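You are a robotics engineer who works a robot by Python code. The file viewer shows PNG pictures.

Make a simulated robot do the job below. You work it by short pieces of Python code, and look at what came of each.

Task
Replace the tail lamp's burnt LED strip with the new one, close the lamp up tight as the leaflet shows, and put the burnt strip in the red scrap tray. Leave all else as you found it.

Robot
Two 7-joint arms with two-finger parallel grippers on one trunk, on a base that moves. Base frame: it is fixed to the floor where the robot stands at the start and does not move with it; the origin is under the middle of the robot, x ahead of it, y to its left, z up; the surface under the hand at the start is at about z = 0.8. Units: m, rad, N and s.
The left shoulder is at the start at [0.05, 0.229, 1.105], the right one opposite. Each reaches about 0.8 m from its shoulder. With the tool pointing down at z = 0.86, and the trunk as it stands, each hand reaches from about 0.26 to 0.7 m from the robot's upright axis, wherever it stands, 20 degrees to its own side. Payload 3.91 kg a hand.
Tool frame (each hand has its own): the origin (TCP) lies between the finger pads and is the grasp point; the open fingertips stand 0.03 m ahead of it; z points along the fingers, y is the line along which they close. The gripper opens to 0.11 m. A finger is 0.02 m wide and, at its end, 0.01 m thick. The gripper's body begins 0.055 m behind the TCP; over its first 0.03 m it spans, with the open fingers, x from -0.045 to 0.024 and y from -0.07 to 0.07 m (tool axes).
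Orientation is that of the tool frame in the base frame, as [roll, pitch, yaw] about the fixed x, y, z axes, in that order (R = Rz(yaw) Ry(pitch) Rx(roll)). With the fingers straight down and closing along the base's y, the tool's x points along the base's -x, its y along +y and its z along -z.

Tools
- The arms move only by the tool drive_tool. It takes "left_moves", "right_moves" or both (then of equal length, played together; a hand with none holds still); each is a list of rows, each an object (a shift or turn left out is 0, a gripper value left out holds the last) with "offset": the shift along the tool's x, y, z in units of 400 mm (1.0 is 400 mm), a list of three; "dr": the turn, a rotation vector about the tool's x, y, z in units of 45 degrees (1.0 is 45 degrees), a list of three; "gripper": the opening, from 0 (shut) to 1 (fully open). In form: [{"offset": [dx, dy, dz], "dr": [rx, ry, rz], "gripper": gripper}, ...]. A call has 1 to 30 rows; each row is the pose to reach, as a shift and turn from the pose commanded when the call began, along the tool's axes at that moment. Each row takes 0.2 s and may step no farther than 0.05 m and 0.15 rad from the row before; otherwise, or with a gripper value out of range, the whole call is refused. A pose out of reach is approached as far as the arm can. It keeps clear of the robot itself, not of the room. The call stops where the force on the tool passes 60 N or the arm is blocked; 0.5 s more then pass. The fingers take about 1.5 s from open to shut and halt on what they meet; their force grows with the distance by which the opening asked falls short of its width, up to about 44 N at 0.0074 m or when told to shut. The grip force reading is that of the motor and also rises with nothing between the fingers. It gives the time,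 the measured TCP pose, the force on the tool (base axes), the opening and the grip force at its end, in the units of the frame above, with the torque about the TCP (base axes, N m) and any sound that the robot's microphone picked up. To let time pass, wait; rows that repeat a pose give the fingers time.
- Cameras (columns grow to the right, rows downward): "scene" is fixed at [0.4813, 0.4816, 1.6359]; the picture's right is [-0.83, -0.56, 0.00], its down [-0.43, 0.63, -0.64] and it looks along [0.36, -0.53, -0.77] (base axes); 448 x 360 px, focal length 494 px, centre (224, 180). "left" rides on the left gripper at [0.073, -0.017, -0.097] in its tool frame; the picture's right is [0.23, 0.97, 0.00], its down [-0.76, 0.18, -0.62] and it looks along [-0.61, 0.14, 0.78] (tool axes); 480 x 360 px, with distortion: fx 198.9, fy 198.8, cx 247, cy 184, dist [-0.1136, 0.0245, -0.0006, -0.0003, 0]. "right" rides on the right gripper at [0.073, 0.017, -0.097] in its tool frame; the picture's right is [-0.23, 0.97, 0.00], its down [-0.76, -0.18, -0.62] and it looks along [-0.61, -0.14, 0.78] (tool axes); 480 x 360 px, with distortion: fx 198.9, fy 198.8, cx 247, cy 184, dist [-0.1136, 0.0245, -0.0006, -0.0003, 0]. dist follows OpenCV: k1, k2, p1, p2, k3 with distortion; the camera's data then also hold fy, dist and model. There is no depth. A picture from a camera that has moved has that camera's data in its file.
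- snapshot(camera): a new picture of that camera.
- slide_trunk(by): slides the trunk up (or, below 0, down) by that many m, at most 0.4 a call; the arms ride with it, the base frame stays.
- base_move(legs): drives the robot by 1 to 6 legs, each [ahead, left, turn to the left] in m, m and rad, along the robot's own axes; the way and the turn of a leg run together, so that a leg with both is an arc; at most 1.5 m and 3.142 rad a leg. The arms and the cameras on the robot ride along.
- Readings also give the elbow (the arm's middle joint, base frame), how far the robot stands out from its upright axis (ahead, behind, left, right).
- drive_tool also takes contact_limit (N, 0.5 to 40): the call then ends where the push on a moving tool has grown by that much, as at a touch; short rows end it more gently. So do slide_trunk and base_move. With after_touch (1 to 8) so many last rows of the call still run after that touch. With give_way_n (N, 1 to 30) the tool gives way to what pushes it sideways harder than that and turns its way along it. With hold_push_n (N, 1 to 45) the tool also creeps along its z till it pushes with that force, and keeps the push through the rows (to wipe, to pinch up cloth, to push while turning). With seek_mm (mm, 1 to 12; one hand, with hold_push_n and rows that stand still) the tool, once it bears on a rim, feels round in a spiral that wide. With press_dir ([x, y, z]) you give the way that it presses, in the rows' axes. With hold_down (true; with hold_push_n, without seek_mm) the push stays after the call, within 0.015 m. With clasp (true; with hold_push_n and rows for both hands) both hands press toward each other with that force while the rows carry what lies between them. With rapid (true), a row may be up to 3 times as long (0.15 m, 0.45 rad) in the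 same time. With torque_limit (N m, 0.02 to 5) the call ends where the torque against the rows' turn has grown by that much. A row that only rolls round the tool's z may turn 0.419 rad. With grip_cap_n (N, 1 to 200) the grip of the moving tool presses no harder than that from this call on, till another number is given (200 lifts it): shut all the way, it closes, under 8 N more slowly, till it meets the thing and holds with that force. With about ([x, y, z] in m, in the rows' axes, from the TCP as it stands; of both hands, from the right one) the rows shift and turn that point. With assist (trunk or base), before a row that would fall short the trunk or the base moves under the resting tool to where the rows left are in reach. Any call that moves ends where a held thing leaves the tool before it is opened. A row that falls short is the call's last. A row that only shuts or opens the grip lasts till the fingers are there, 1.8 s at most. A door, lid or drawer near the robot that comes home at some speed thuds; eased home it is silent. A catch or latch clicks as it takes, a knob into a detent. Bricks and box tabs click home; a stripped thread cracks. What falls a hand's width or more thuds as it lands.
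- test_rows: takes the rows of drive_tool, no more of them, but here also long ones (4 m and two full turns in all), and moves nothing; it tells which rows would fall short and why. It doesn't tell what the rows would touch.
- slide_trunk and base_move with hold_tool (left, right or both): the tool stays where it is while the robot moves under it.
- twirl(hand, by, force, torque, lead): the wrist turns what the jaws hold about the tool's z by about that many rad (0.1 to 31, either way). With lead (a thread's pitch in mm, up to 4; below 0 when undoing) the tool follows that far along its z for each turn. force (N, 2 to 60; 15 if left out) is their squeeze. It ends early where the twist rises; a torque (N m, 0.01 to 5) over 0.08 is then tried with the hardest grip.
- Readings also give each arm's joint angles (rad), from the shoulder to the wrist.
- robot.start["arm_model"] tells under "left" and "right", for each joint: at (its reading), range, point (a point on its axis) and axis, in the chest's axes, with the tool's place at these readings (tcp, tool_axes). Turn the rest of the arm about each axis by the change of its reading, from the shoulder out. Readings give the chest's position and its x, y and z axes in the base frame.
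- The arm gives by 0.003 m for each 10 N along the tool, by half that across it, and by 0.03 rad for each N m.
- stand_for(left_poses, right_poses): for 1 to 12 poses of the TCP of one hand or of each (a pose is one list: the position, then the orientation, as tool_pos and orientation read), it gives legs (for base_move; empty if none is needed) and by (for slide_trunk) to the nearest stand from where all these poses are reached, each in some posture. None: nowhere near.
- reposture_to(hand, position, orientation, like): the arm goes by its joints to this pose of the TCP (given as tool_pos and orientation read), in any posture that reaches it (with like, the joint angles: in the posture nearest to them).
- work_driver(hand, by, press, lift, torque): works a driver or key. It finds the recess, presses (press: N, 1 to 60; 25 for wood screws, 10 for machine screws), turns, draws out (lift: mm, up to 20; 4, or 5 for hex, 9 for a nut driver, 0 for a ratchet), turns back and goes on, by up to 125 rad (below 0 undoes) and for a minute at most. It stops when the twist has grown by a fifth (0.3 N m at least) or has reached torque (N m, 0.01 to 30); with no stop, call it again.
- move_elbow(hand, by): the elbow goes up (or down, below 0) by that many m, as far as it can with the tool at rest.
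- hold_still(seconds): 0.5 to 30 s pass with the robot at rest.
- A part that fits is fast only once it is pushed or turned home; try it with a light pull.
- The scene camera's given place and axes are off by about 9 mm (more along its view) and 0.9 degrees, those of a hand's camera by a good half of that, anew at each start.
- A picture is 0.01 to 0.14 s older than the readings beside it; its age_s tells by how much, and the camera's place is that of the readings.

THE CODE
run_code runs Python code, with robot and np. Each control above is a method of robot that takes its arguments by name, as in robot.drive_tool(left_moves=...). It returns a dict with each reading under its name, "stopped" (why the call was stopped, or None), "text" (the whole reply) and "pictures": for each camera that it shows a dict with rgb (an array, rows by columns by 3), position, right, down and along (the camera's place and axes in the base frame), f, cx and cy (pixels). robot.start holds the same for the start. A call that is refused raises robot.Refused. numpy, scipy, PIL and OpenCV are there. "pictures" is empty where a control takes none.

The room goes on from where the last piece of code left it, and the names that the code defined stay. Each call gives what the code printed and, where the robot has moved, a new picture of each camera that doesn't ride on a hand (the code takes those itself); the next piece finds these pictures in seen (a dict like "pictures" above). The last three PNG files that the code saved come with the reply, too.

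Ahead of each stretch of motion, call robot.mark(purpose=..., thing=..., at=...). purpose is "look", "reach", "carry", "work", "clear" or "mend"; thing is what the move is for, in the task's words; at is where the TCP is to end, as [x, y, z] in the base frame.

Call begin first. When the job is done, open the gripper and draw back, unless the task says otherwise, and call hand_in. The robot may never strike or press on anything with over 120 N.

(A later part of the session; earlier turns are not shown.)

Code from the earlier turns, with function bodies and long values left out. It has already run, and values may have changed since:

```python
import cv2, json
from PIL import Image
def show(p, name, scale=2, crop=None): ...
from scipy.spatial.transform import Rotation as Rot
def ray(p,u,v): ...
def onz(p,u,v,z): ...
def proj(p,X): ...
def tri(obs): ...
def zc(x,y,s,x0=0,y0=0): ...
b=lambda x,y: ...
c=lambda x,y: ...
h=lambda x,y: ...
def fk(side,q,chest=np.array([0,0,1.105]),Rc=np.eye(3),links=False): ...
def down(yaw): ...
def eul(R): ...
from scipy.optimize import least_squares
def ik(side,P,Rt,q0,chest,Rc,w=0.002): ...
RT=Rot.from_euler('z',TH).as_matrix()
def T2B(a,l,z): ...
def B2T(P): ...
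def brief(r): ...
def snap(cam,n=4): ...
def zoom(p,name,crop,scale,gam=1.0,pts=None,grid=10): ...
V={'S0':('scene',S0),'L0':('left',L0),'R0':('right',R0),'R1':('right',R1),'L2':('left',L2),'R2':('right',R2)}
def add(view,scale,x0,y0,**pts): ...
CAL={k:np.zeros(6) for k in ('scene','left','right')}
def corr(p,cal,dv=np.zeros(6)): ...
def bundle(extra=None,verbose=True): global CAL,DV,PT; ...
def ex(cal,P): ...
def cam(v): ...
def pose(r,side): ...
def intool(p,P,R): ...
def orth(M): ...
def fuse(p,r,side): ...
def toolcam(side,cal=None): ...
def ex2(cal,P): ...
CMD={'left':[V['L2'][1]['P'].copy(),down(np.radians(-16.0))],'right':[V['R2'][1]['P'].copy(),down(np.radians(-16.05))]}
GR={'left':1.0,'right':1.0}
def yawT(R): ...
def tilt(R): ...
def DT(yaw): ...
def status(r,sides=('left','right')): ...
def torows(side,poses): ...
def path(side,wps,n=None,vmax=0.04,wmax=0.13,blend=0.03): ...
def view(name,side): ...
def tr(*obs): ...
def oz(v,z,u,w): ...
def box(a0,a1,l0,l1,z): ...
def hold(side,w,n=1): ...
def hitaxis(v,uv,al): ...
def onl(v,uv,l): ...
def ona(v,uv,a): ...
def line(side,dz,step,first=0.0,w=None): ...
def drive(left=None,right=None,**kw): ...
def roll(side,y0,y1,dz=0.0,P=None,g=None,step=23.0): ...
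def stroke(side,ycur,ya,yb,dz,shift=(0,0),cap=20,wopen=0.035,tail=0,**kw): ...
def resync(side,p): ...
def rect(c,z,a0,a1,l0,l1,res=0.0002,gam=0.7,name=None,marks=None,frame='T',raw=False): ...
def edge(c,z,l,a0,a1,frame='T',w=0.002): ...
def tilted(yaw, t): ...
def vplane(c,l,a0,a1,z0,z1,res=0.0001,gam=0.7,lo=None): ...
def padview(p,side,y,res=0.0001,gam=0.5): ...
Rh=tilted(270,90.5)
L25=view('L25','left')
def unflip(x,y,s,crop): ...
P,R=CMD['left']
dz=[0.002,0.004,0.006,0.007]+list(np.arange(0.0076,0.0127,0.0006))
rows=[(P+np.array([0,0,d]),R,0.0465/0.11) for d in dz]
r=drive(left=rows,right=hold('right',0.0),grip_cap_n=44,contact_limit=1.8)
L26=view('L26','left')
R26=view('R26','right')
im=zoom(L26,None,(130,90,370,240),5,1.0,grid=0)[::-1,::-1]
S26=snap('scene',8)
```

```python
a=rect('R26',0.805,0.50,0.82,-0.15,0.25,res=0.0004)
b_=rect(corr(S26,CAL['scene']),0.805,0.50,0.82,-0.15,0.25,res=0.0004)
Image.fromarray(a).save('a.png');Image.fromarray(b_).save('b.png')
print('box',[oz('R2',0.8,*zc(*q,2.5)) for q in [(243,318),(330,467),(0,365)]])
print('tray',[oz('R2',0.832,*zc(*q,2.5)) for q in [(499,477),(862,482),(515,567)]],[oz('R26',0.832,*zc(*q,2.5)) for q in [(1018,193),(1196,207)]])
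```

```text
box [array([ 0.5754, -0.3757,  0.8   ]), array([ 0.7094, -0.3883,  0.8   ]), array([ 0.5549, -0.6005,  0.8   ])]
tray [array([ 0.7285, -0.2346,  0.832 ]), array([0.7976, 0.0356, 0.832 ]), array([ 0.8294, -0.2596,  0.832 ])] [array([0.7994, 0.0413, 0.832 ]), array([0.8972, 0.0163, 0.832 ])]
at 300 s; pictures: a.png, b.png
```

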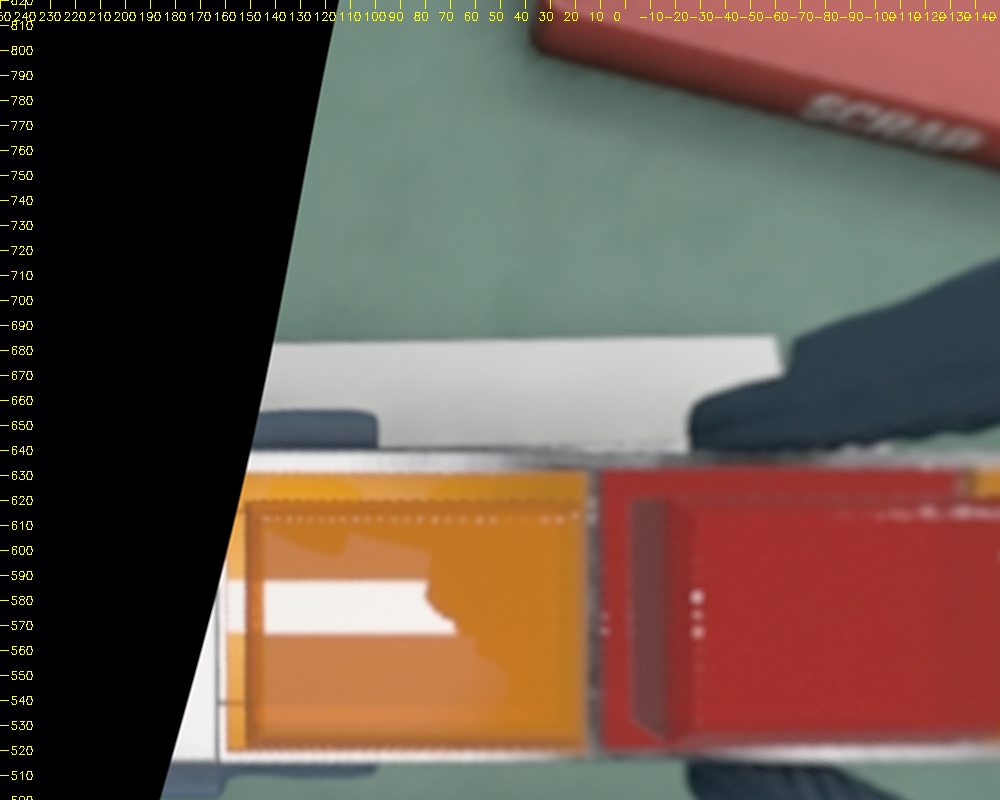

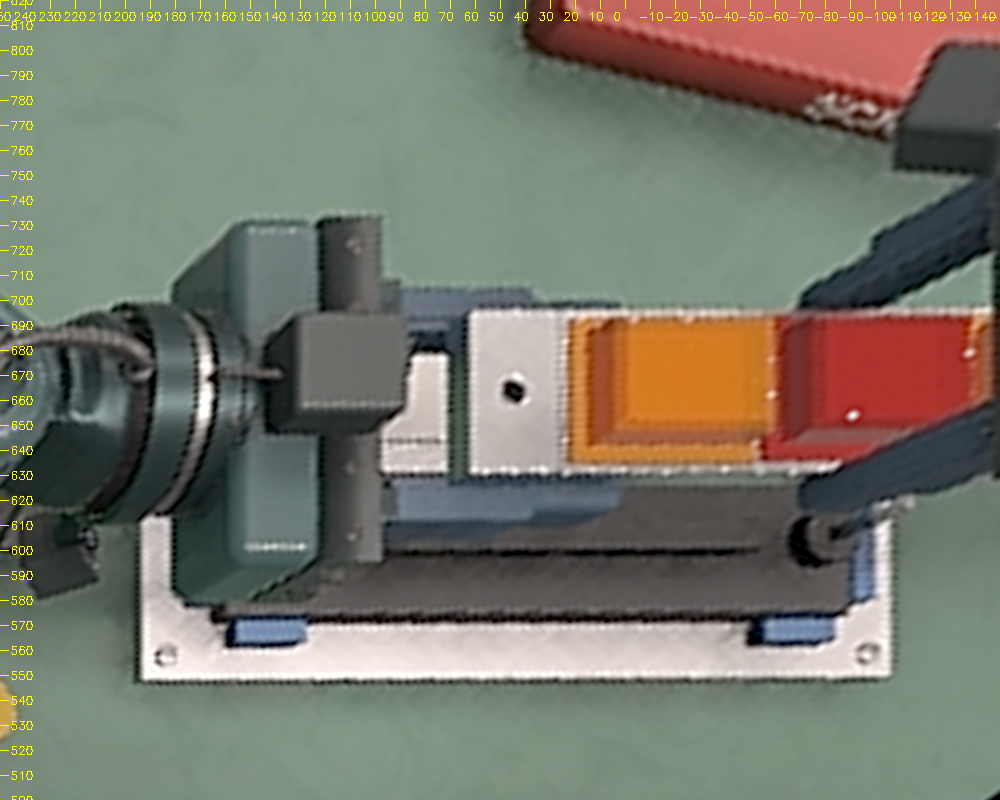

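```python
robot.mark(purpose='reach',thing='new LED strip',at=list(T2B(0.759,0.361,0.838)))
wps=[((0.5995,0.145,0.935),Rh,0.062),((0.60,0.225,0.935),tilted(268,75),0.062),((0.63,0.29,0.94),tilted(240,35),0.062),((0.70,0.34,0.935),DT(160),0.062),((0.75,0.36,0.905),DT(100),0.062),((0.7595,0.361,0.865),DT(90.1),0.062)]
pl=path('left',wps,n=44,blend=0.015)
print(max(Rot.from_matrix(a[1].T@b[1]).magnitude() for a,b in zip(pl[:-1],pl[1:])),max(np.linalg.norm(a[0]-b[0]) for a,b in zip(pl[:-1],pl[1:])))
print(min((P+R@np.array([0.105,0,-0.10]))[2] for P,R,g in pl))
for P,R,g in pl[:16]: print(B2T(P+R@np.array([-0.01,0,0.03])))
```

```text
0.11340041994578312 0.02198016253505003
0.8329697830591053
[0.5995 0.1107 0.958 ]
[0.5995 0.1125 0.9529]
[0.5995 0.1183 0.9487]
[0.5994 0.1277 0.9441]
[0.5993 0.1427 0.9423]
[0.5991 0.1612 0.9404]
[0.599  0.1828 0.938 ]
[0.5998 0.1975 0.9359]
[0.6016 0.2054 0.9339]
[0.6037 0.2144 0.9317]
[0.606  0.2241 0.9294]
[0.6085 0.2342 0.9272]
[0.6111 0.2446 0.9251]
[0.6139 0.2553 0.9232]
[0.6169 0.2661 0.9213]
[0.6207 0.2727 0.92  ]
at 300 s; pictures: none, as the robot has not moved
```

```python
pl=path('left',wps,n=38,blend=0.015)
print(max(Rot.from_matrix(a[1].T@b[1]).magnitude() for a,b in zip(pl[:-1],pl[1:])))
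pr=hold('right',None,5)+path('right',[((0.598,-0.23,0.975),None,None)],n=14)
r=drive(left=pl[:30],right=pr,quiet=True); assert r['stopped'] is None, r['stopped']
r=drive(left=pl[30:]); status(r,['right'])
L27=view('L27','left'); S27=snap('scene',8); V['S27']=('scene',S27)
zoom(S27,'a.png',(255,150,430,300),8,0.55)
rect('L27',0.8125,0.71,0.80,0.26,0.52,name='b.png')
```

```text
0.13130574941090653
t 308.1 stopped: None
  left T [0.7577 0.3611 0.8632] yaw 90.17 tilt [0.0006 0.002 ] | cmd [0.7595 0.361  0.865 ] 90.10 | F [-0.9 -0.2 -0.4] M [0.01 0.   0.02] w 0.0622 gf 0.0 q7 -1.124
  > left joints allow a turn about the tool's z of: [1.745, -4.189]
t 308.1 stopped: None
  right T [ 0.5963 -0.2299  0.9758] yaw -90.20 tilt [ 0.0006 -0.002 ] | cmd [ 0.598 -0.23   0.975] -89.85 | F [ 0.1 -0.2 -0.4] M [-0.02  0.    0.  ] w 0.0509 gf 42.7 q7 -0.67
  > left joints allow a turn about the tool's z of: [1.745, -4.189]
L27 fused T [0.7584 0.3607 0.8638] yaw 90.18 [0.0009 0.0015]
at 308 s; pictures: scene, a.png, b.png
```

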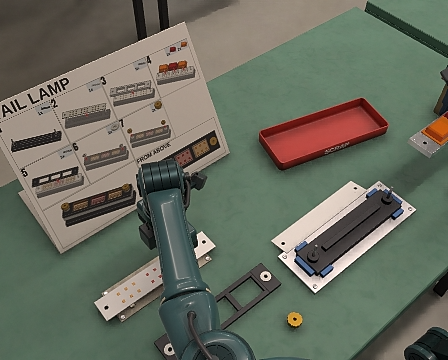

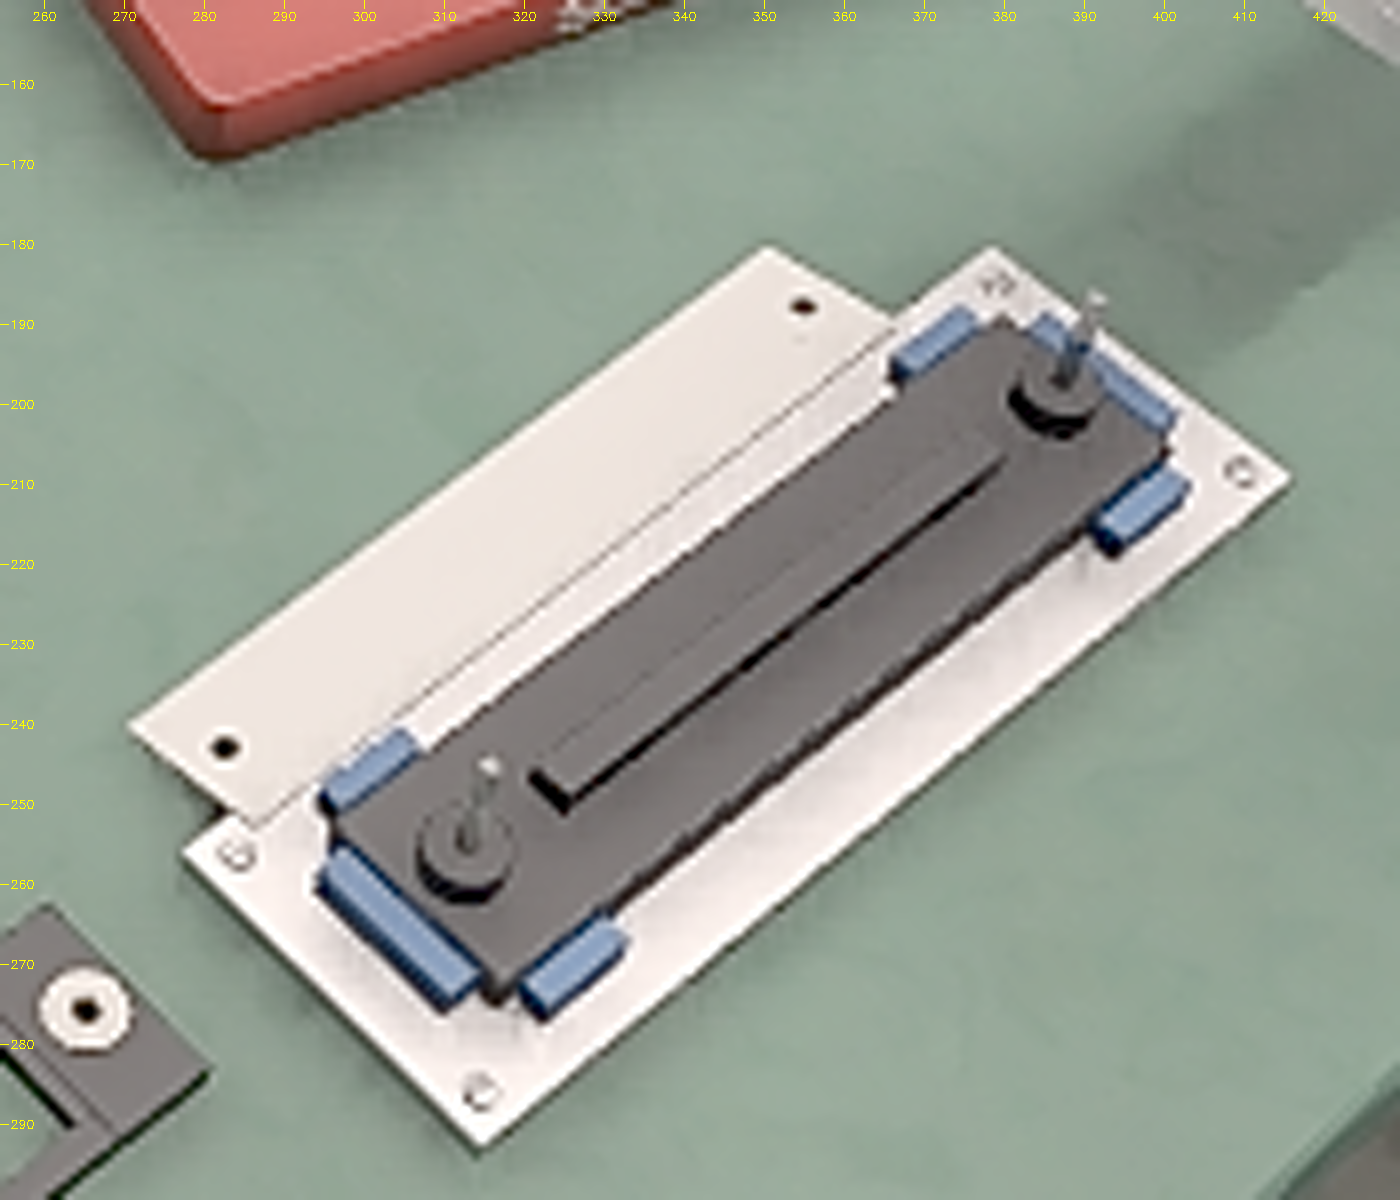

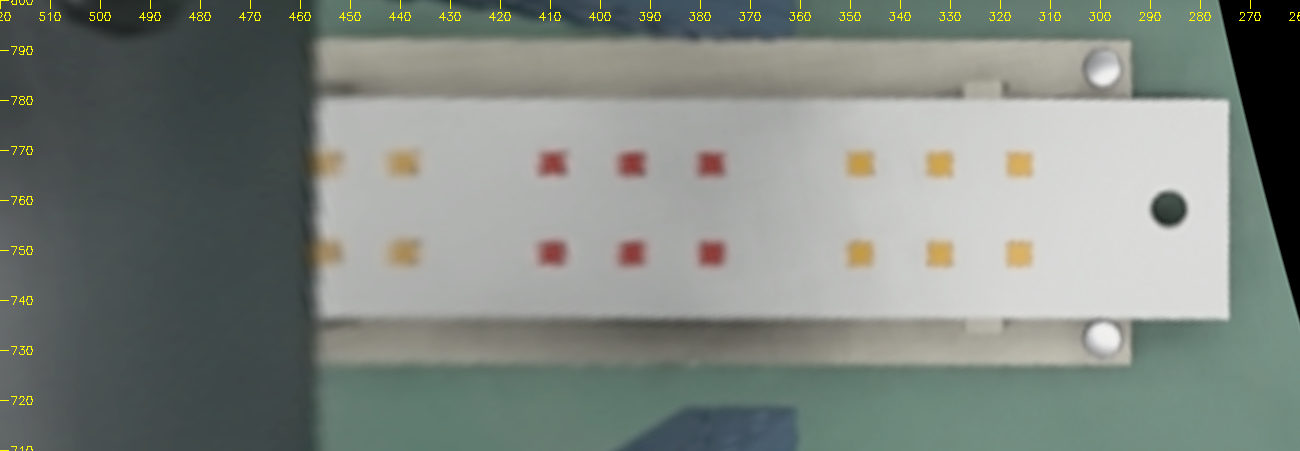

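```python
pl=path('left',[((0.7595,0.361,0.8388),DT(90.0),0.056)],n=5)
pl+=[(pl[-1][0],pl[-1][1],0.0)]*2
r=drive(left=pl,grip_cap_n=25)
L28=view('L28','left')
rect('L28',0.8125,0.71,0.80,0.26,0.46,name='b.png')
```

```text
t 310.6 stopped: None
  left T [0.7579 0.3602 0.837 ] yaw 90.06 tilt [ 0.0036 -0.002 ] | cmd [0.7595 0.361  0.8388] 90.00 | F [-0.1  0.3 -0.3] M [-0.02  0.02 -0.02] w 0.0428 gf 25.8 q7 -1.131
  > left_mean force: [-0.37, 0.12, 0.16]
  > right_mean force: [0.09, 0.08, -1.49]
  > left joints allow a turn about the tool's z of: [1.745, -4.189]
L28 fused T [0.7581 0.3601 0.8381] yaw 90.07 [ 0.0034 -0.0002]
at 311 s; pictures: scene, b.png
```

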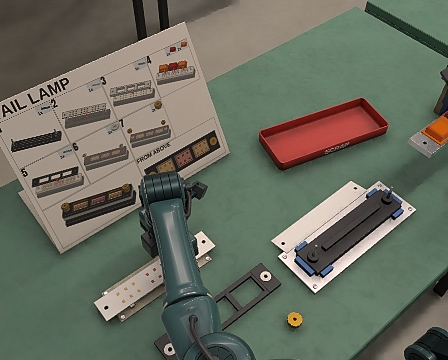

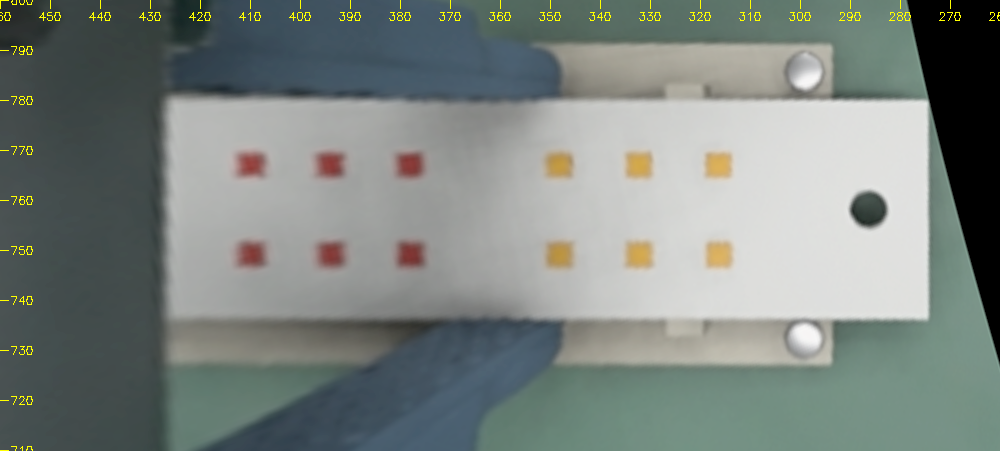

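```python
robot.mark(purpose='carry',thing='new LED strip',at=list(T2B(0.598,0.0098,0.858)))
pl=path('left',[((0.7595,0.361,0.88),None,None),((0.73,0.27,0.935),None,None),((0.661,0.026,0.966),None,None)],n=20,blend=0.025)
r=drive(left=pl)
L29=view('L29','left')
zoom(L29,'a.png',(170,0,430,230),5,0.7,grid=20)
rect('L29',0.866,0.57,0.63,-0.085,0.175,name='b.png',gam=0.6)
```

```text
t 313.4 stopped: stopped in row 12 (left hand): the held thing left the tool; the commanded pose is now the measured one
  left T [0.711  0.2055 0.9415] yaw 90.06 tilt [0.0006 0.    ] | cmd [0.711  0.2055 0.9415] 90.00 | F [-1.  -0.6 -0.1] M [-0.   -0.03 -0.04] w 0.0228 gf 0.1 q7 -0.667
  > left joints allow a turn about the tool's z of: [2.269, -3.665]
  > stopped in row 12 (left hand): the held thing left the tool; the commanded pose is now the measured one
L29 fused T [0.7111 0.2057 0.9419] yaw 90.07 [0.0029 0.0026]
at 314 s; pictures: scene, a.png, b.png
```

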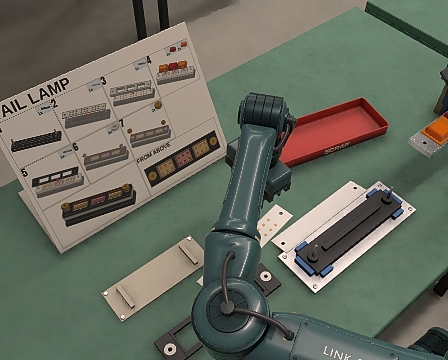

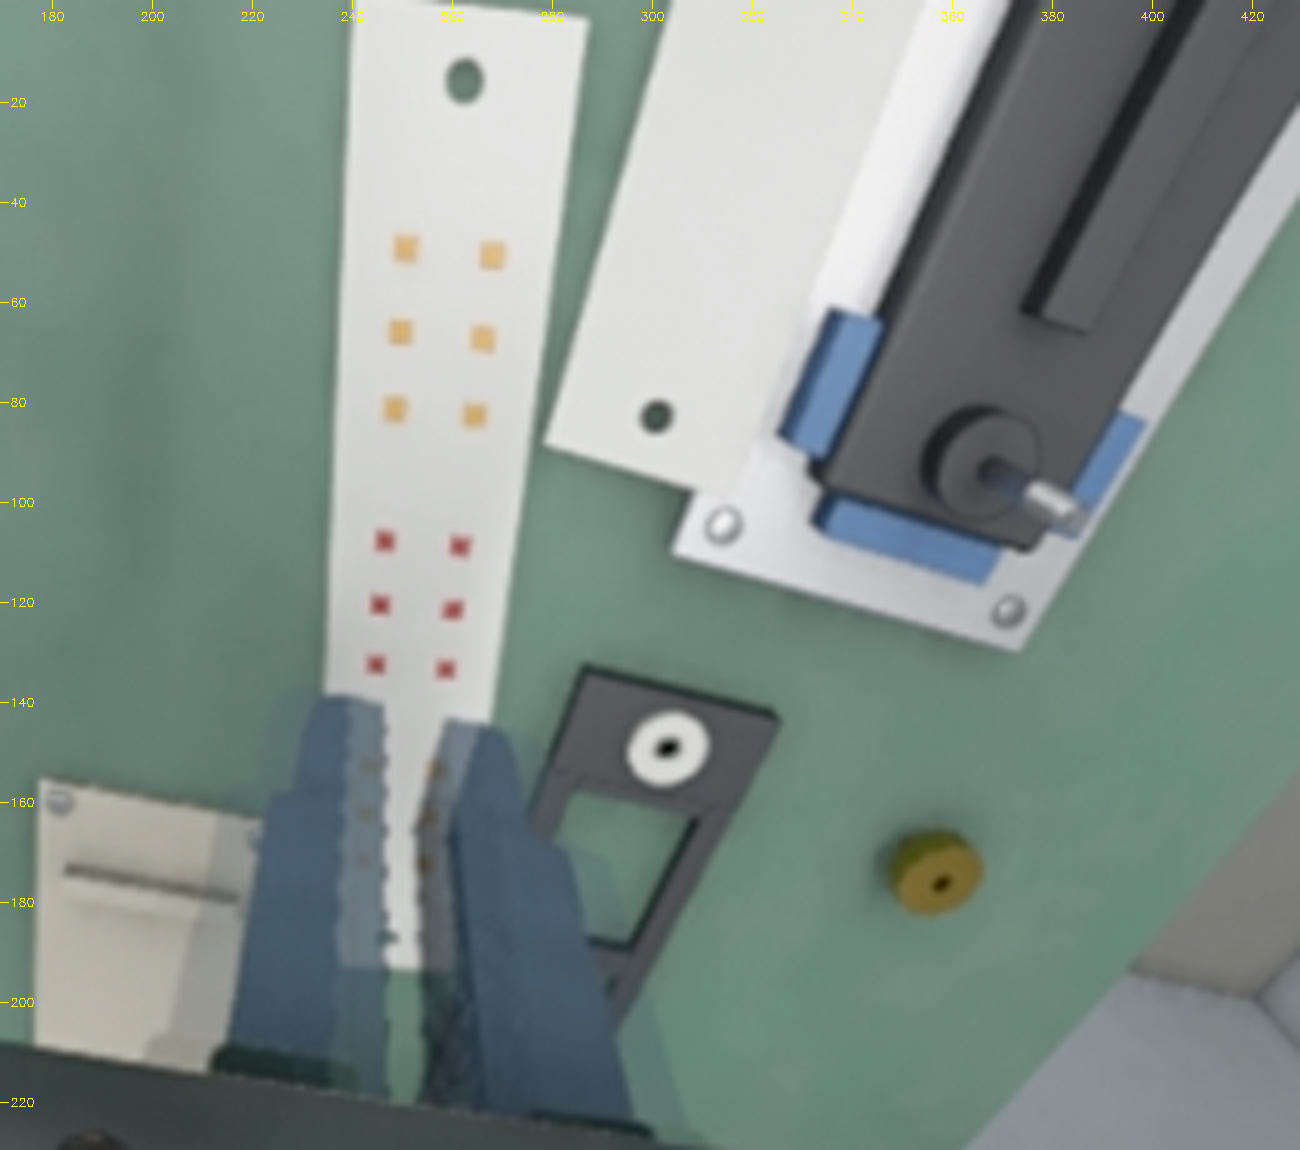

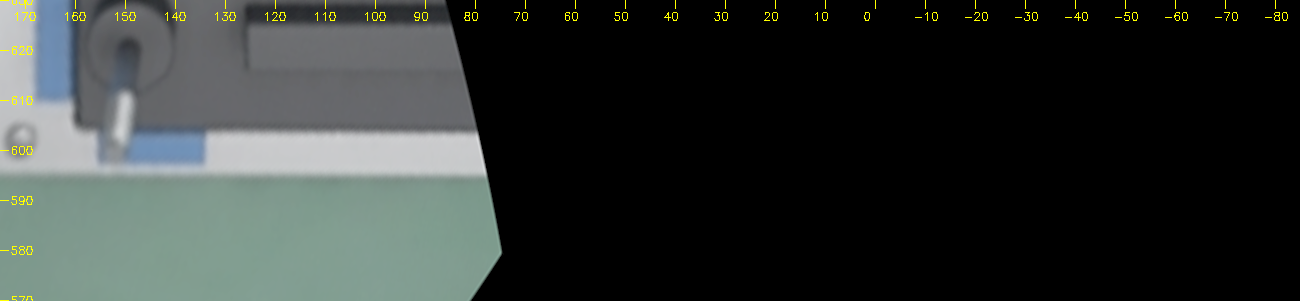

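```python
print(r['text'])
L29=view('L29','left'); S29=snap('scene',8); V['S29']=('scene',S29)
rect('L29',0.803,0.54,0.82,0.08,0.42,res=0.00028,name='a.png',gam=0.9)
zoom(S29,'b.png',(180,170,330,310),8,0.8)
zoom(L29,'c.png',(170,0,330,210),6,1.0,grid=20)
```

```text
t: 313.4
left_tool_pos: [0.7401, 0.0016, 0.9415]
left_orientation: [-3.141, 0.0, -1.849]
left_ft_force: [-1.1, -0.3, -0.1]
left_wrist_torque: [-0.01, -0.03, -0.04]
left_width: 0.0228
left_grasp_force: 0.1
left_joint angles: [1.456, 0.557, -1.339, 1.48, -1.684, 1.731, -0.667]
left_elbow: [0.6095, 0.2691, 1.0881]
right_tool_pos: [0.5117, -0.3852, 0.9762]
right_orientation: [3.141, 0.002, 1.288]
right_ft_force: [0.3, 0.9, -1.2]
right_wrist_torque: [0.01, 0.01, 0.01]
right_width: 0.0509
right_grasp_force: 43.2
right_joint angles: [1.552, 1.101, -1.372, 1.993, -1.504, 1.744, -0.672]
right_elbow: [0.2597, -0.5404, 1.1147]
left joints allow a turn about the tool's z of: [2.269, -3.665]
trunk travel left (down, up): [-0.333, 0.17]
robot x, y, heading: [0.1933, -0.0041, -0.283]
stands out: [0.577, 0.295, 0.446, 0.562]
chest position: [0.1964, -0.0044, 1.1126]
chest axes: [[0.9611, -0.2763, -0.0001], [0.2763, 0.9611, -0.0005], [0.0002, 0.0004, 1.0]]
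stopped in row 12 (left hand): the held thing left the tool; the commanded pose is now the measured one
L29 fused T [0.7111 0.2057 0.9419] yaw 90.07 [0.0029 0.0026]
at 314 s; pictures: a.png, b.png, c.png
```

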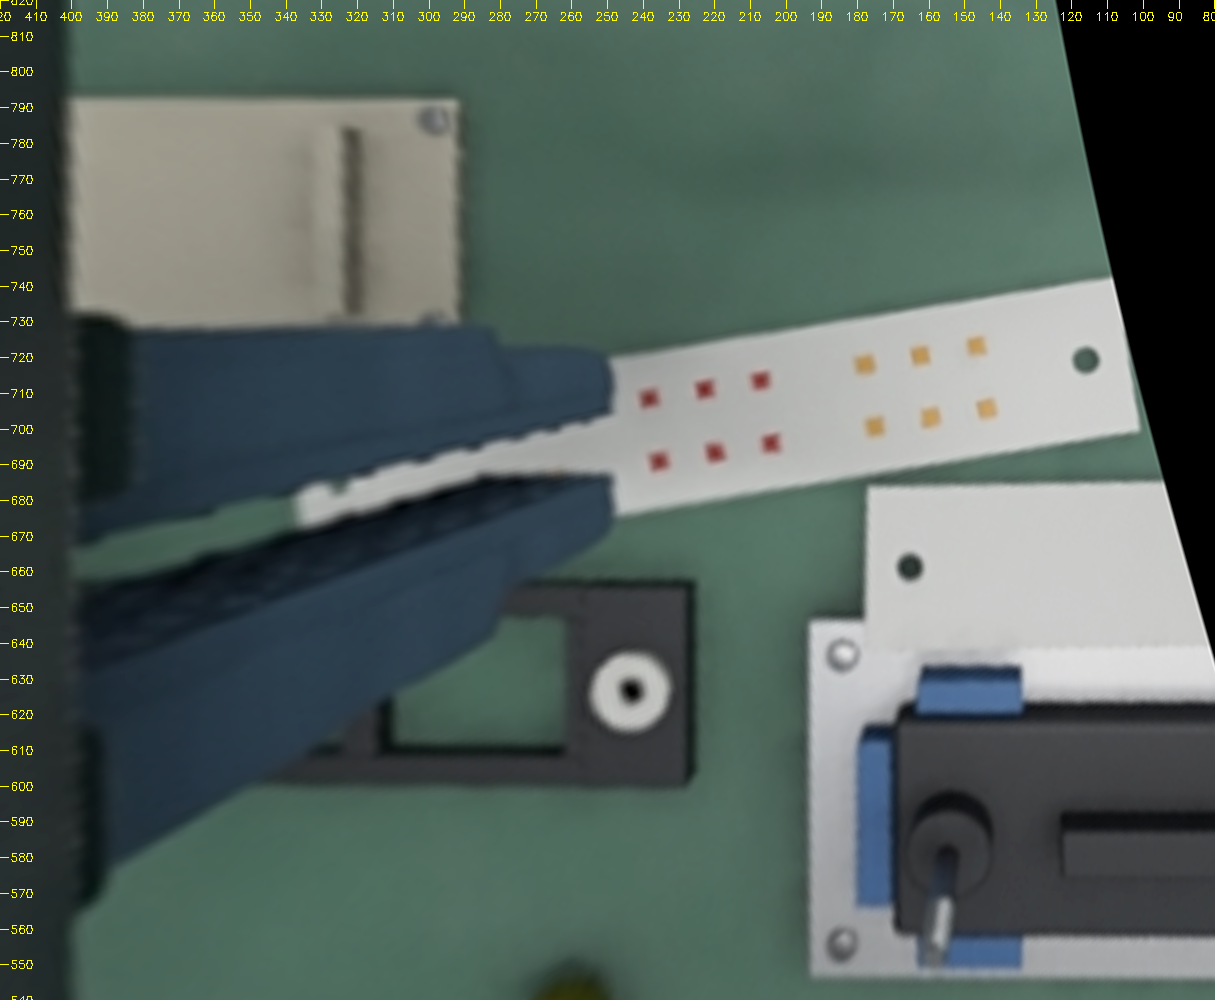

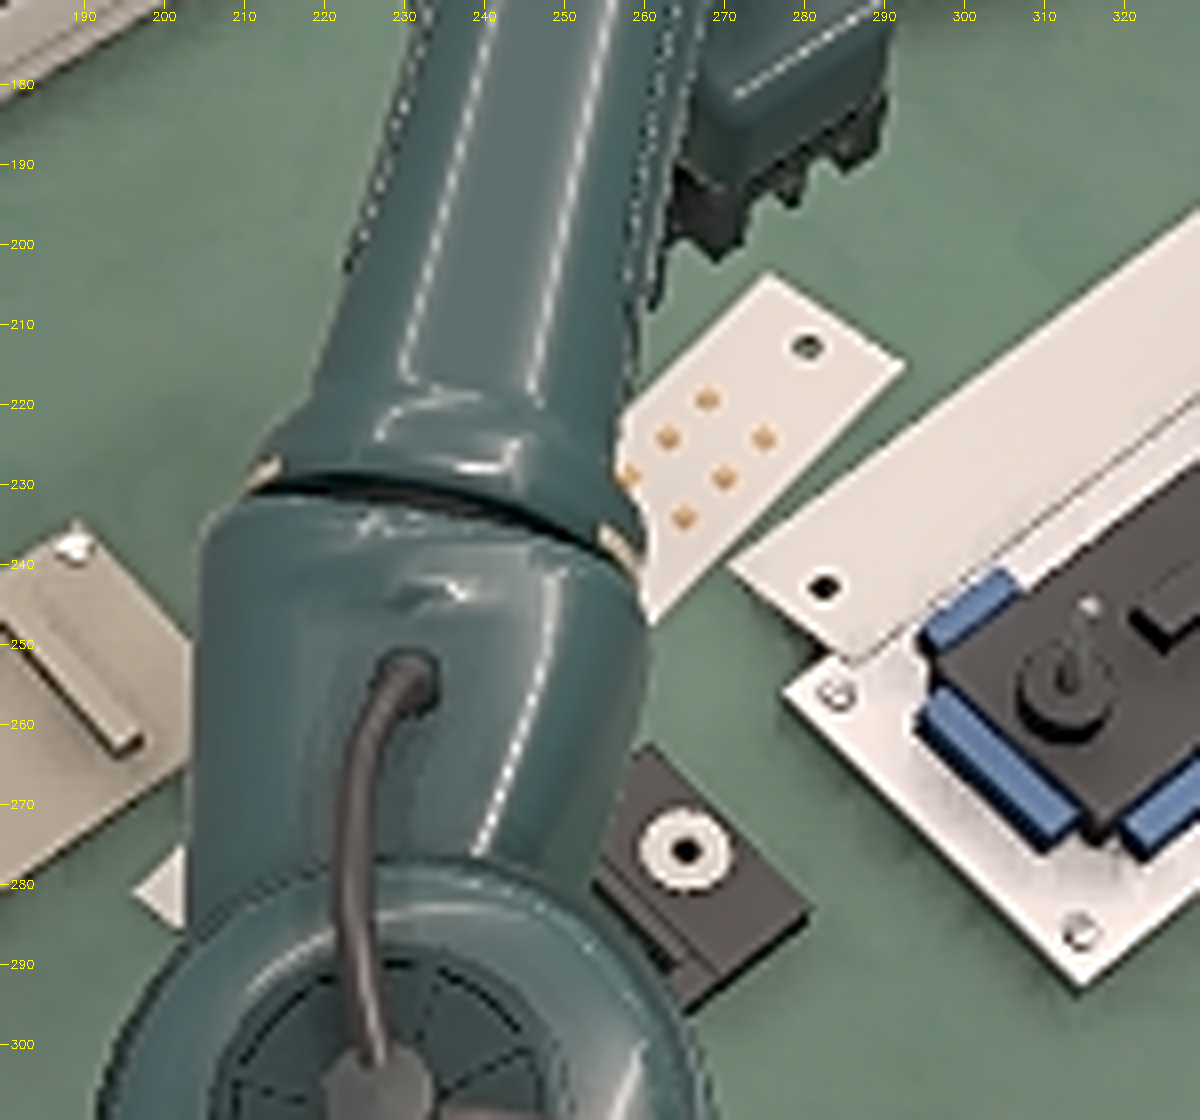

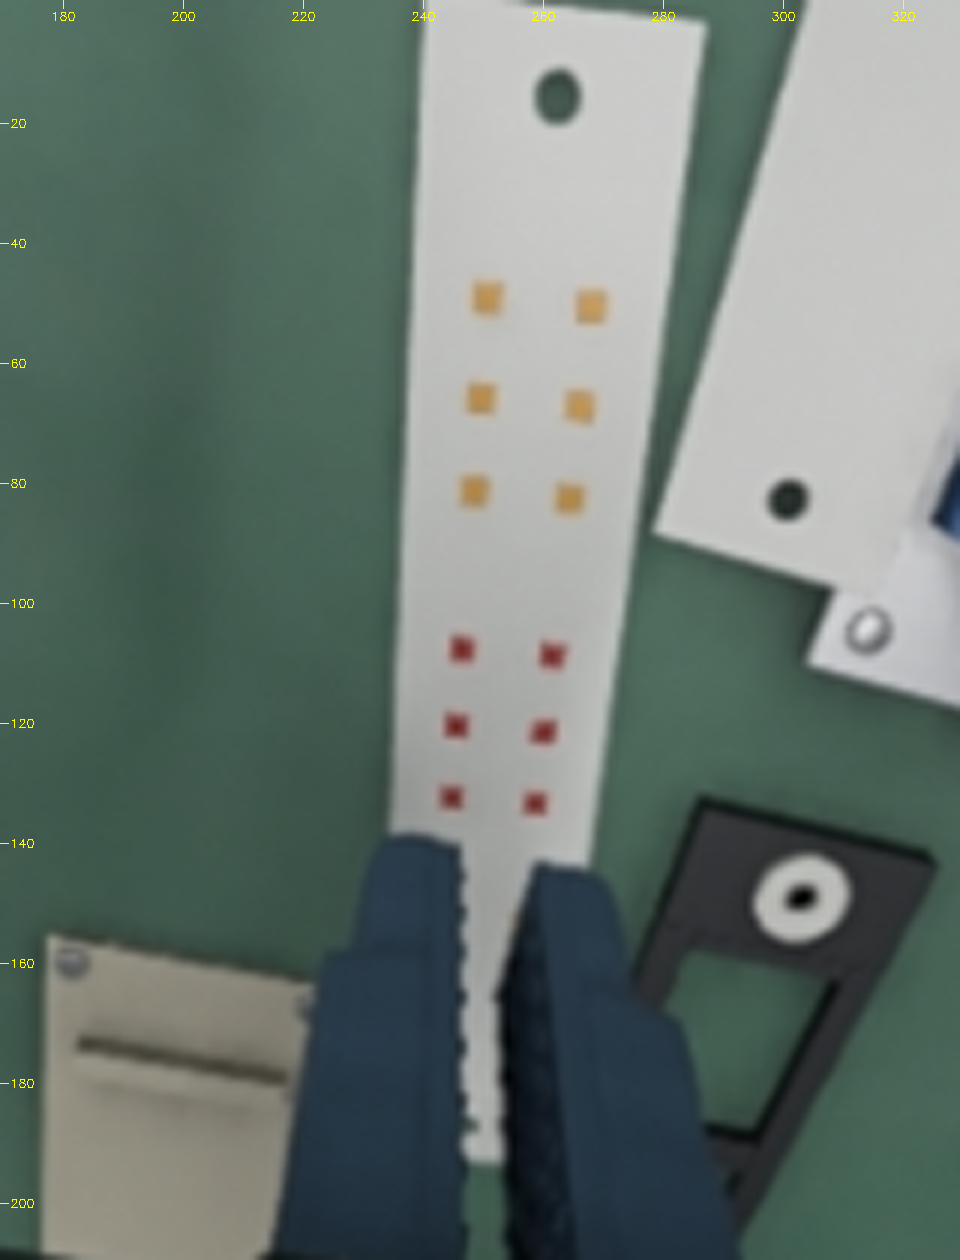

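```python
def blobs(c,z,a0,a1,l0,l1,res=0.0001,frame='T',thr=45):
    im,As,ls=rect(c,z,a0,a1,l0,l1,res=res,raw=True,frame=frame)
    f=cv2.GaussianBlur(im.astype(np.float32),(0,0),1.5); d=f[...,0]-f[...,2]
    n,lab,st_,cen=cv2.connectedComponentsWithStats((d>thr).astype(np.uint8)); out=[]
    for i in range(1,n):
        if 8e-6<st_[i,4]*res*res<5e-5:
            m=lab==i; w=d[m]; yy,xx=np.nonzero(m); out.append((a1-res*(yy*w).sum()/w.sum(),l1-res*(xx*w).sum()/w.sum()))
    return np.array(sorted(out,key=lambda q:q[1]))
B=blobs('L28',0.8125,0.73,0.79,0.29,0.43); print(B)
B=blobs('L29',0.8025,0.67,0.75,0.12,0.25); print(B)
cen=B[6:].mean(0); amb=B[:6].mean(0); u=(amb-cen)/np.linalg.norm(amb-cen); print(cen,np.linalg.norm(amb-cen),np.degrees(np.arctan2(u[0],-u[1])))
yawS=90+np.degrees(np.arctan2(u[0],-u[1])); g=cen+0.024*u; print(g,yawS)
CMD['left']=[L29['P'].copy(),L29['R'].copy()]; GR['left']=0.1
robot.mark(purpose='mend',thing='new LED strip',at=list(T2B(g[0],g[1],0.83)))
pl=path('left',[((g[0]+0.002,g[1]+0.003,0.89),DT(yawS-2),0.054),((g[0],g[1],0.848),DT(yawS),0.054)],n=8)
r=drive(left=pl)
L30=view('L30','left')
rect('L30',0.8025,0.65,0.77,0.09,0.30,res=0.0002,name='a.png',gam=0.9)
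B=blobs('L30',0.8025,0.67,0.75,0.12,0.25); print(B)
cen=B[6:].mean(0); amb=B[:6].mean(0); u=(amb-cen)/np.linalg.norm(amb-cen); print(cen,np.linalg.norm(amb-cen),np.degrees(np.arctan2(u[0],-u[1])),cen+0.024*u)
```

```text
[[0.7491 0.3163]
 [0.767  0.3164]
 [0.7491 0.3322]
 [0.7671 0.3323]
 [0.7491 0.3481]
 [0.767  0.3483]
 [0.7492 0.378 ]
 [0.7671 0.3781]
 [0.7492 0.394 ]
 [0.7672 0.3942]
 [0.7492 0.4099]
 [0.7672 0.4101]]
[[0.7056 0.1438]
 [0.7233 0.1467]
 [0.7031 0.1596]
 [0.7205 0.1624]
 [0.7006 0.1752]
 [0.7181 0.178 ]
 [0.6958 0.2043]
 [0.7135 0.2073]
 [0.6933 0.22  ]
 [0.711  0.2229]
 [0.6908 0.2357]
 [0.7085 0.2385]]
[0.7022 0.2214] 0.06127605514237444 9.093249919862844
[0.706  0.1978] 99.09324991986284
t 316.1 stopped: None
  left T [0.706  0.1971 0.8488] yaw 99.23 tilt [-0.0035 -0.0006] | cmd [0.706  0.1978 0.848 ] 99.09 | F [-0.   0.4  0.3] M [0.02 0.01 0.02] w 0.0538 gf 0.0 q7 -0.504
  > left joints allow a turn about the tool's z of: [2.443, -3.665]
L30 fused T [0.7064 0.1975 0.8487] yaw 99.23 [-0.0036 -0.0002]
[[0.706  0.1432]
 [0.7235 0.1461]
 [0.7034 0.1587]
 [0.7209 0.1617]
 [0.7009 0.1742]
 [0.7183 0.1772]
 [0.696  0.2034]
 [0.7134 0.2062]
 [0.6935 0.2189]
 [0.7109 0.2217]
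 [0.6909 0.2343]
 [0.7083 0.2371]]
[0.7022 0.2202] 0.060871189675670796 9.43996025393364 [0.7061 0.1966]
at 316 s; pictures: scene, a.png
```

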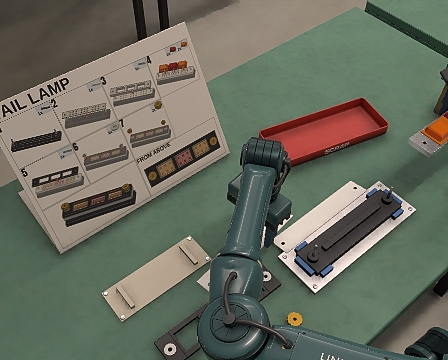

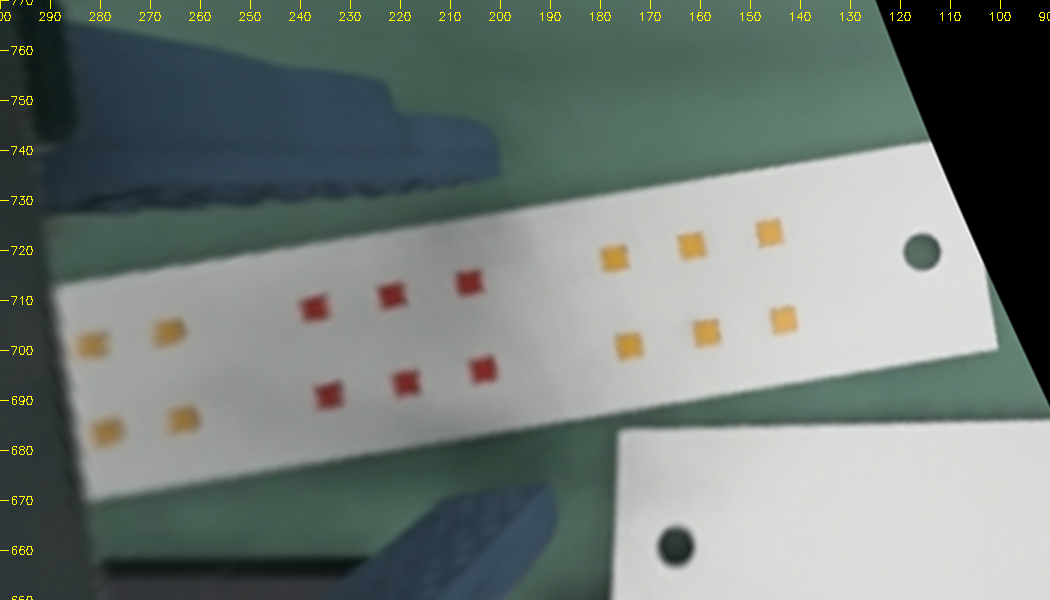

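```python
P,R=CMD['left']; R=DT(99.25)
dz=[-0.004,-0.008,-0.012,-0.015]+list(np.arange(-0.0158,-0.0235,-0.0007))
rows=[(P+T2B(-0.0003,0.0004,d),R,None) for d in dz]
r=drive(left=rows,contact_limit=2.5)
L31=view('L31','left')
r=drive(left=hold('left',0.0,2),grip_cap_n=12)
L32=view('L32','left')
def intoolblobs(p,side='left',z=0.029,x0=-0.05,x1=0.065):
    return blobs(toolcam(side)|{'rgb':p['rgb']},z,x0,x1,-0.02,0.02,frame='tool')
def strip_in_tool(p,z,side='left'):
    B=intoolblobs(p,side,z); B=B[np.argsort(-B[:,0])]; return B
print(strip_in_tool(L32,0.0285))
a=zoom(L31,None,(190,0,330,220),4,0.9);b_=zoom(L32,None,(190,0,330,220),4,0.9)
Image.fromarray(np.hstack([a,b_])).save('a.png')
```

```text
t 319.0 stopped: stopped in row 12 (left hand): the force on the tool changed by as much as was asked; the commanded pose now lies on the row's line, as far along as the tool got
  left T [0.7066 0.1974 0.8306] yaw 99.23 tilt [-0.0016 -0.0003] | cmd [0.7066 0.1974 0.8306] 99.25 | F [-0.2  0.3  0.6] M [ 0.02 -0.   -0.02] w 0.0538 gf 0.1 q7 -0.51
  > left joints allow a turn about the tool's z of: [2.443, -3.84]
  > stopped in row 12 (left hand): the force on the tool changed by as much as was asked; the commanded pose now lies on the row's line, as far along as the tool got
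L31 fused T [0.7061 0.1975 0.8304] yaw 99.25 [-0.0021 -0.0002]
t 320.4 stopped: None
  left T [0.705  0.1981 0.8314] yaw 99.23 tilt [-0.0016 -0.0003] | cmd [0.7057 0.1982 0.8306] 99.25 | F [-0.2 -0.7  0.1] M [-0.01 -0.01 -0.01] w 0.0435 gf 11.7 q7 -0.51
  > left_mean force: [0.0, -0.01, 0.34]
  > right_mean force: [-0.11, -0.01, -1.58]
  > left joints allow a turn about the tool's z of: [2.443, -3.84]
L32 fused T [0.705  0.198  0.8308] yaw 99.25 [-0.0019 -0.0001]
[[ 0.0534  0.0089]
 [ 0.0534 -0.0089]
 [ 0.0376  0.0089]
 [ 0.0375 -0.0089]
 [ 0.0218  0.0088]
 [ 0.0218 -0.009 ]
 [-0.0077 -0.009 ]
 [-0.0078  0.0087]
 [-0.0234  0.0087]
 [-0.0236 -0.009 ]
 [-0.0394 -0.009 ]]
at 320 s; pictures: scene, a.png
```

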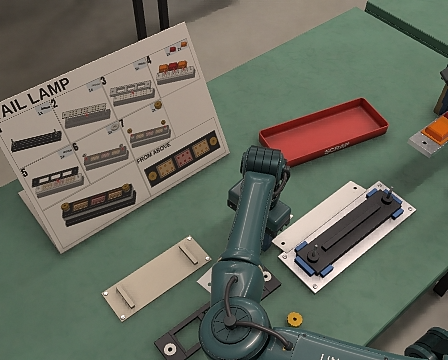

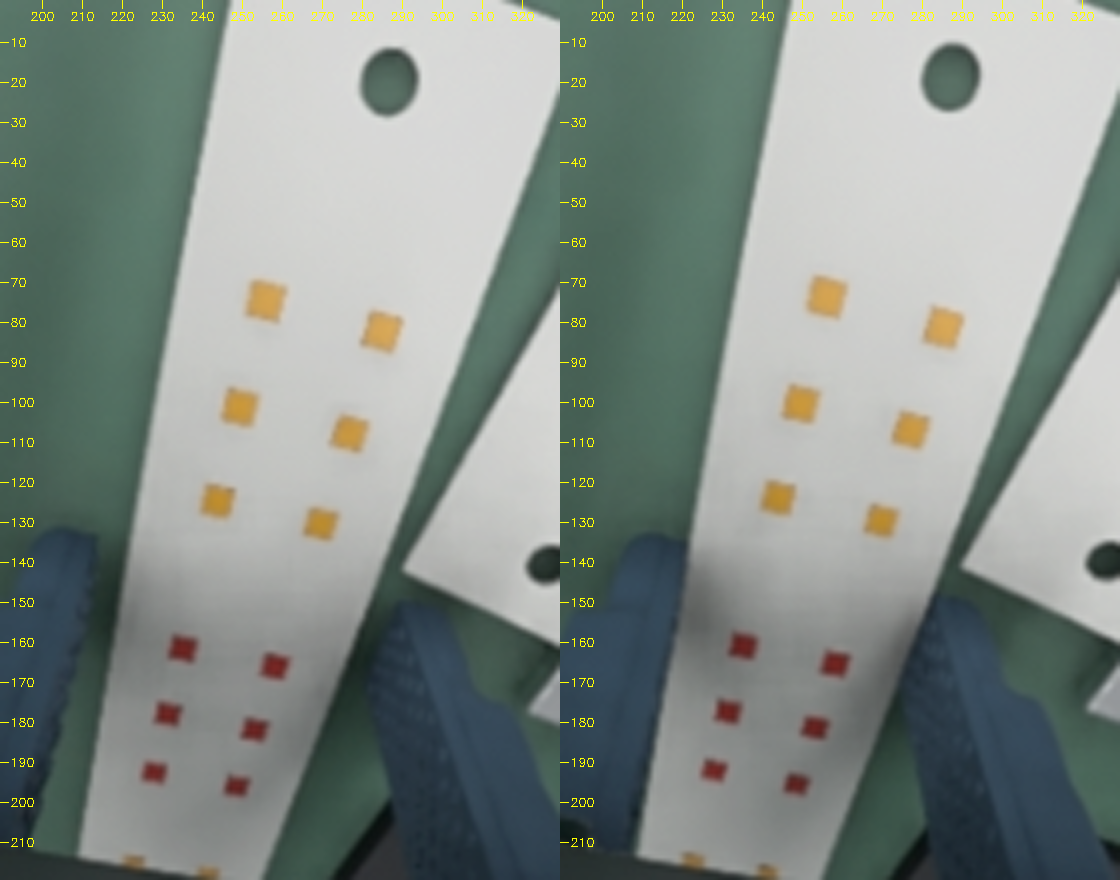

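```python
def dark_hole(c,z,x,y,frame='tool',rad=0.007,res=0.00005):
    im,As,ls=rect(c,z,x-rad,x+rad,y-rad,y+rad,res=res,raw=True,frame=frame)
    g=im.astype(np.float32).mean(2); hi=np.percentile(g,90); lo=np.percentile(g,5); m=g<(hi+lo)/2
    n,lab,st_,cen=cv2.connectedComponentsWithStats(m.astype(np.uint8)); i=lab[len(As)//2,len(ls)//2]
    return np.array([As[0]-res*cen[i][1],ls[0]-res*cen[i][0]]),2*np.sqrt(st_[i,4]/np.pi)*res
def fit_strip(p,side='left',z=0.029,off=-0.024):
    tc=toolcam(side)|{'rgb':p['rgb']}
    B=blobs(tc,z,-0.05,0.065,-0.02,0.02,frame='tool')
    M=np.array([[gx+dx,y,0] for gx in (-0.062,0,0.062) for dx in (-0.016,0,0.016) for y in (-0.009,0.009)])
    idx=[np.argmin(np.linalg.norm(M[:,:2]+[off,0]-b_,axis=1)) for b_ in B]
    Mm=M[idx]; uv=proj(tc,np.c_[B,np.full(len(B),z)])
    def f(x): return (proj(tc,Rot.from_rotvec(x[3:]).apply(Mm)+x[:3])-uv).ravel()
    s=least_squares(f,[off,0,z,0,0,0],x_scale=0.001)
    return s.x,np.abs(s.fun).max(),len(B)
print('L28',fit_strip(L28,z=0.026,off=-0.034)); print('L31',fit_strip(L31)); print('L32',fit_strip(L32))
P,R=CMD['left']
r=drive(left=[(P+np.array([0,0,d]),R,None) for d in (0.001,0.003,0.0045)])
for i in range(3):
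    p=robot.snapshot(camera='left')['pictures']['left']; print(fit_strip(p))
r=robot.hold_still(seconds=2.0); LAST=r; status(r,['left'])
L33=view('L33','left'); print(fit_strip(L33))
a=zoom(L32,None,(190,0,330,220),4,0.9);b_=zoom(L33,None,(190,0,330,220),4,0.9)
Image.fromarray(np.hstack([a,b_])).save('a.png')
```

```text
L28 (array([-0.0343,  0.    ,  0.026 ,  0.0094,  0.0025,  0.0021]), np.float64(0.0805037594775797), 10)
L31 (array([-0.0253,  0.0002,  0.0301,  0.0051,  0.0051, -0.0002]), np.float64(0.0695825996802455), 12)
L32 (array([-0.0248,  0.0001,  0.0302,  0.0123,  0.0044,  0.001 ]), np.float64(0.10375931541676664), 11)
t 321.3 stopped: None
  left T [0.705  0.1984 0.8346] yaw 99.23 tilt [-0.0016 -0.0003] | cmd [0.7057 0.1982 0.8351] 99.25 | F [-0.5  0.2 -0.4] M [ 0.   -0.01  0.  ] w 0.0435 gf 11.3 q7 -0.508
  > left joints allow a turn about the tool's z of: [2.443, -3.84]
(array([-0.0248,  0.0001,  0.0302,  0.0084,  0.003 ,  0.0012]), np.float64(0.09267506125135583), 12)
(array([-0.0248,  0.0001,  0.0302,  0.0099,  0.003 ,  0.0011]), np.float64(0.10745805587586688), 11)
(array([-0.0248,  0.0001,  0.0302,  0.0096,  0.0027,  0.0013]), np.float64(0.11141880637663348), 11)
t 323.3 stopped: None
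  left T [0.705  0.1984 0.8345] yaw 99.23 tilt [-0.0016 -0.0003] | cmd [0.7057 0.1982 0.8351] 99.25 | F [-0.1  0.1 -0.3] M [-0.01  0.01 -0.01] w 0.0435 gf 12.5 q7 -0.508
  > left_mean force: [0.02, 0.01, -0.27]
  > right_mean force: [0.06, 0.01, -1.22]
L33 fused T [0.706  0.1982 0.8352] yaw 99.26 [-0.0022 -0.0006]
(array([-0.0248,  0.0001,  0.0302,  0.0104,  0.0041,  0.001 ]), np.float64(0.10837249225903633), 11)
at 323 s; pictures: scene, a.png
```

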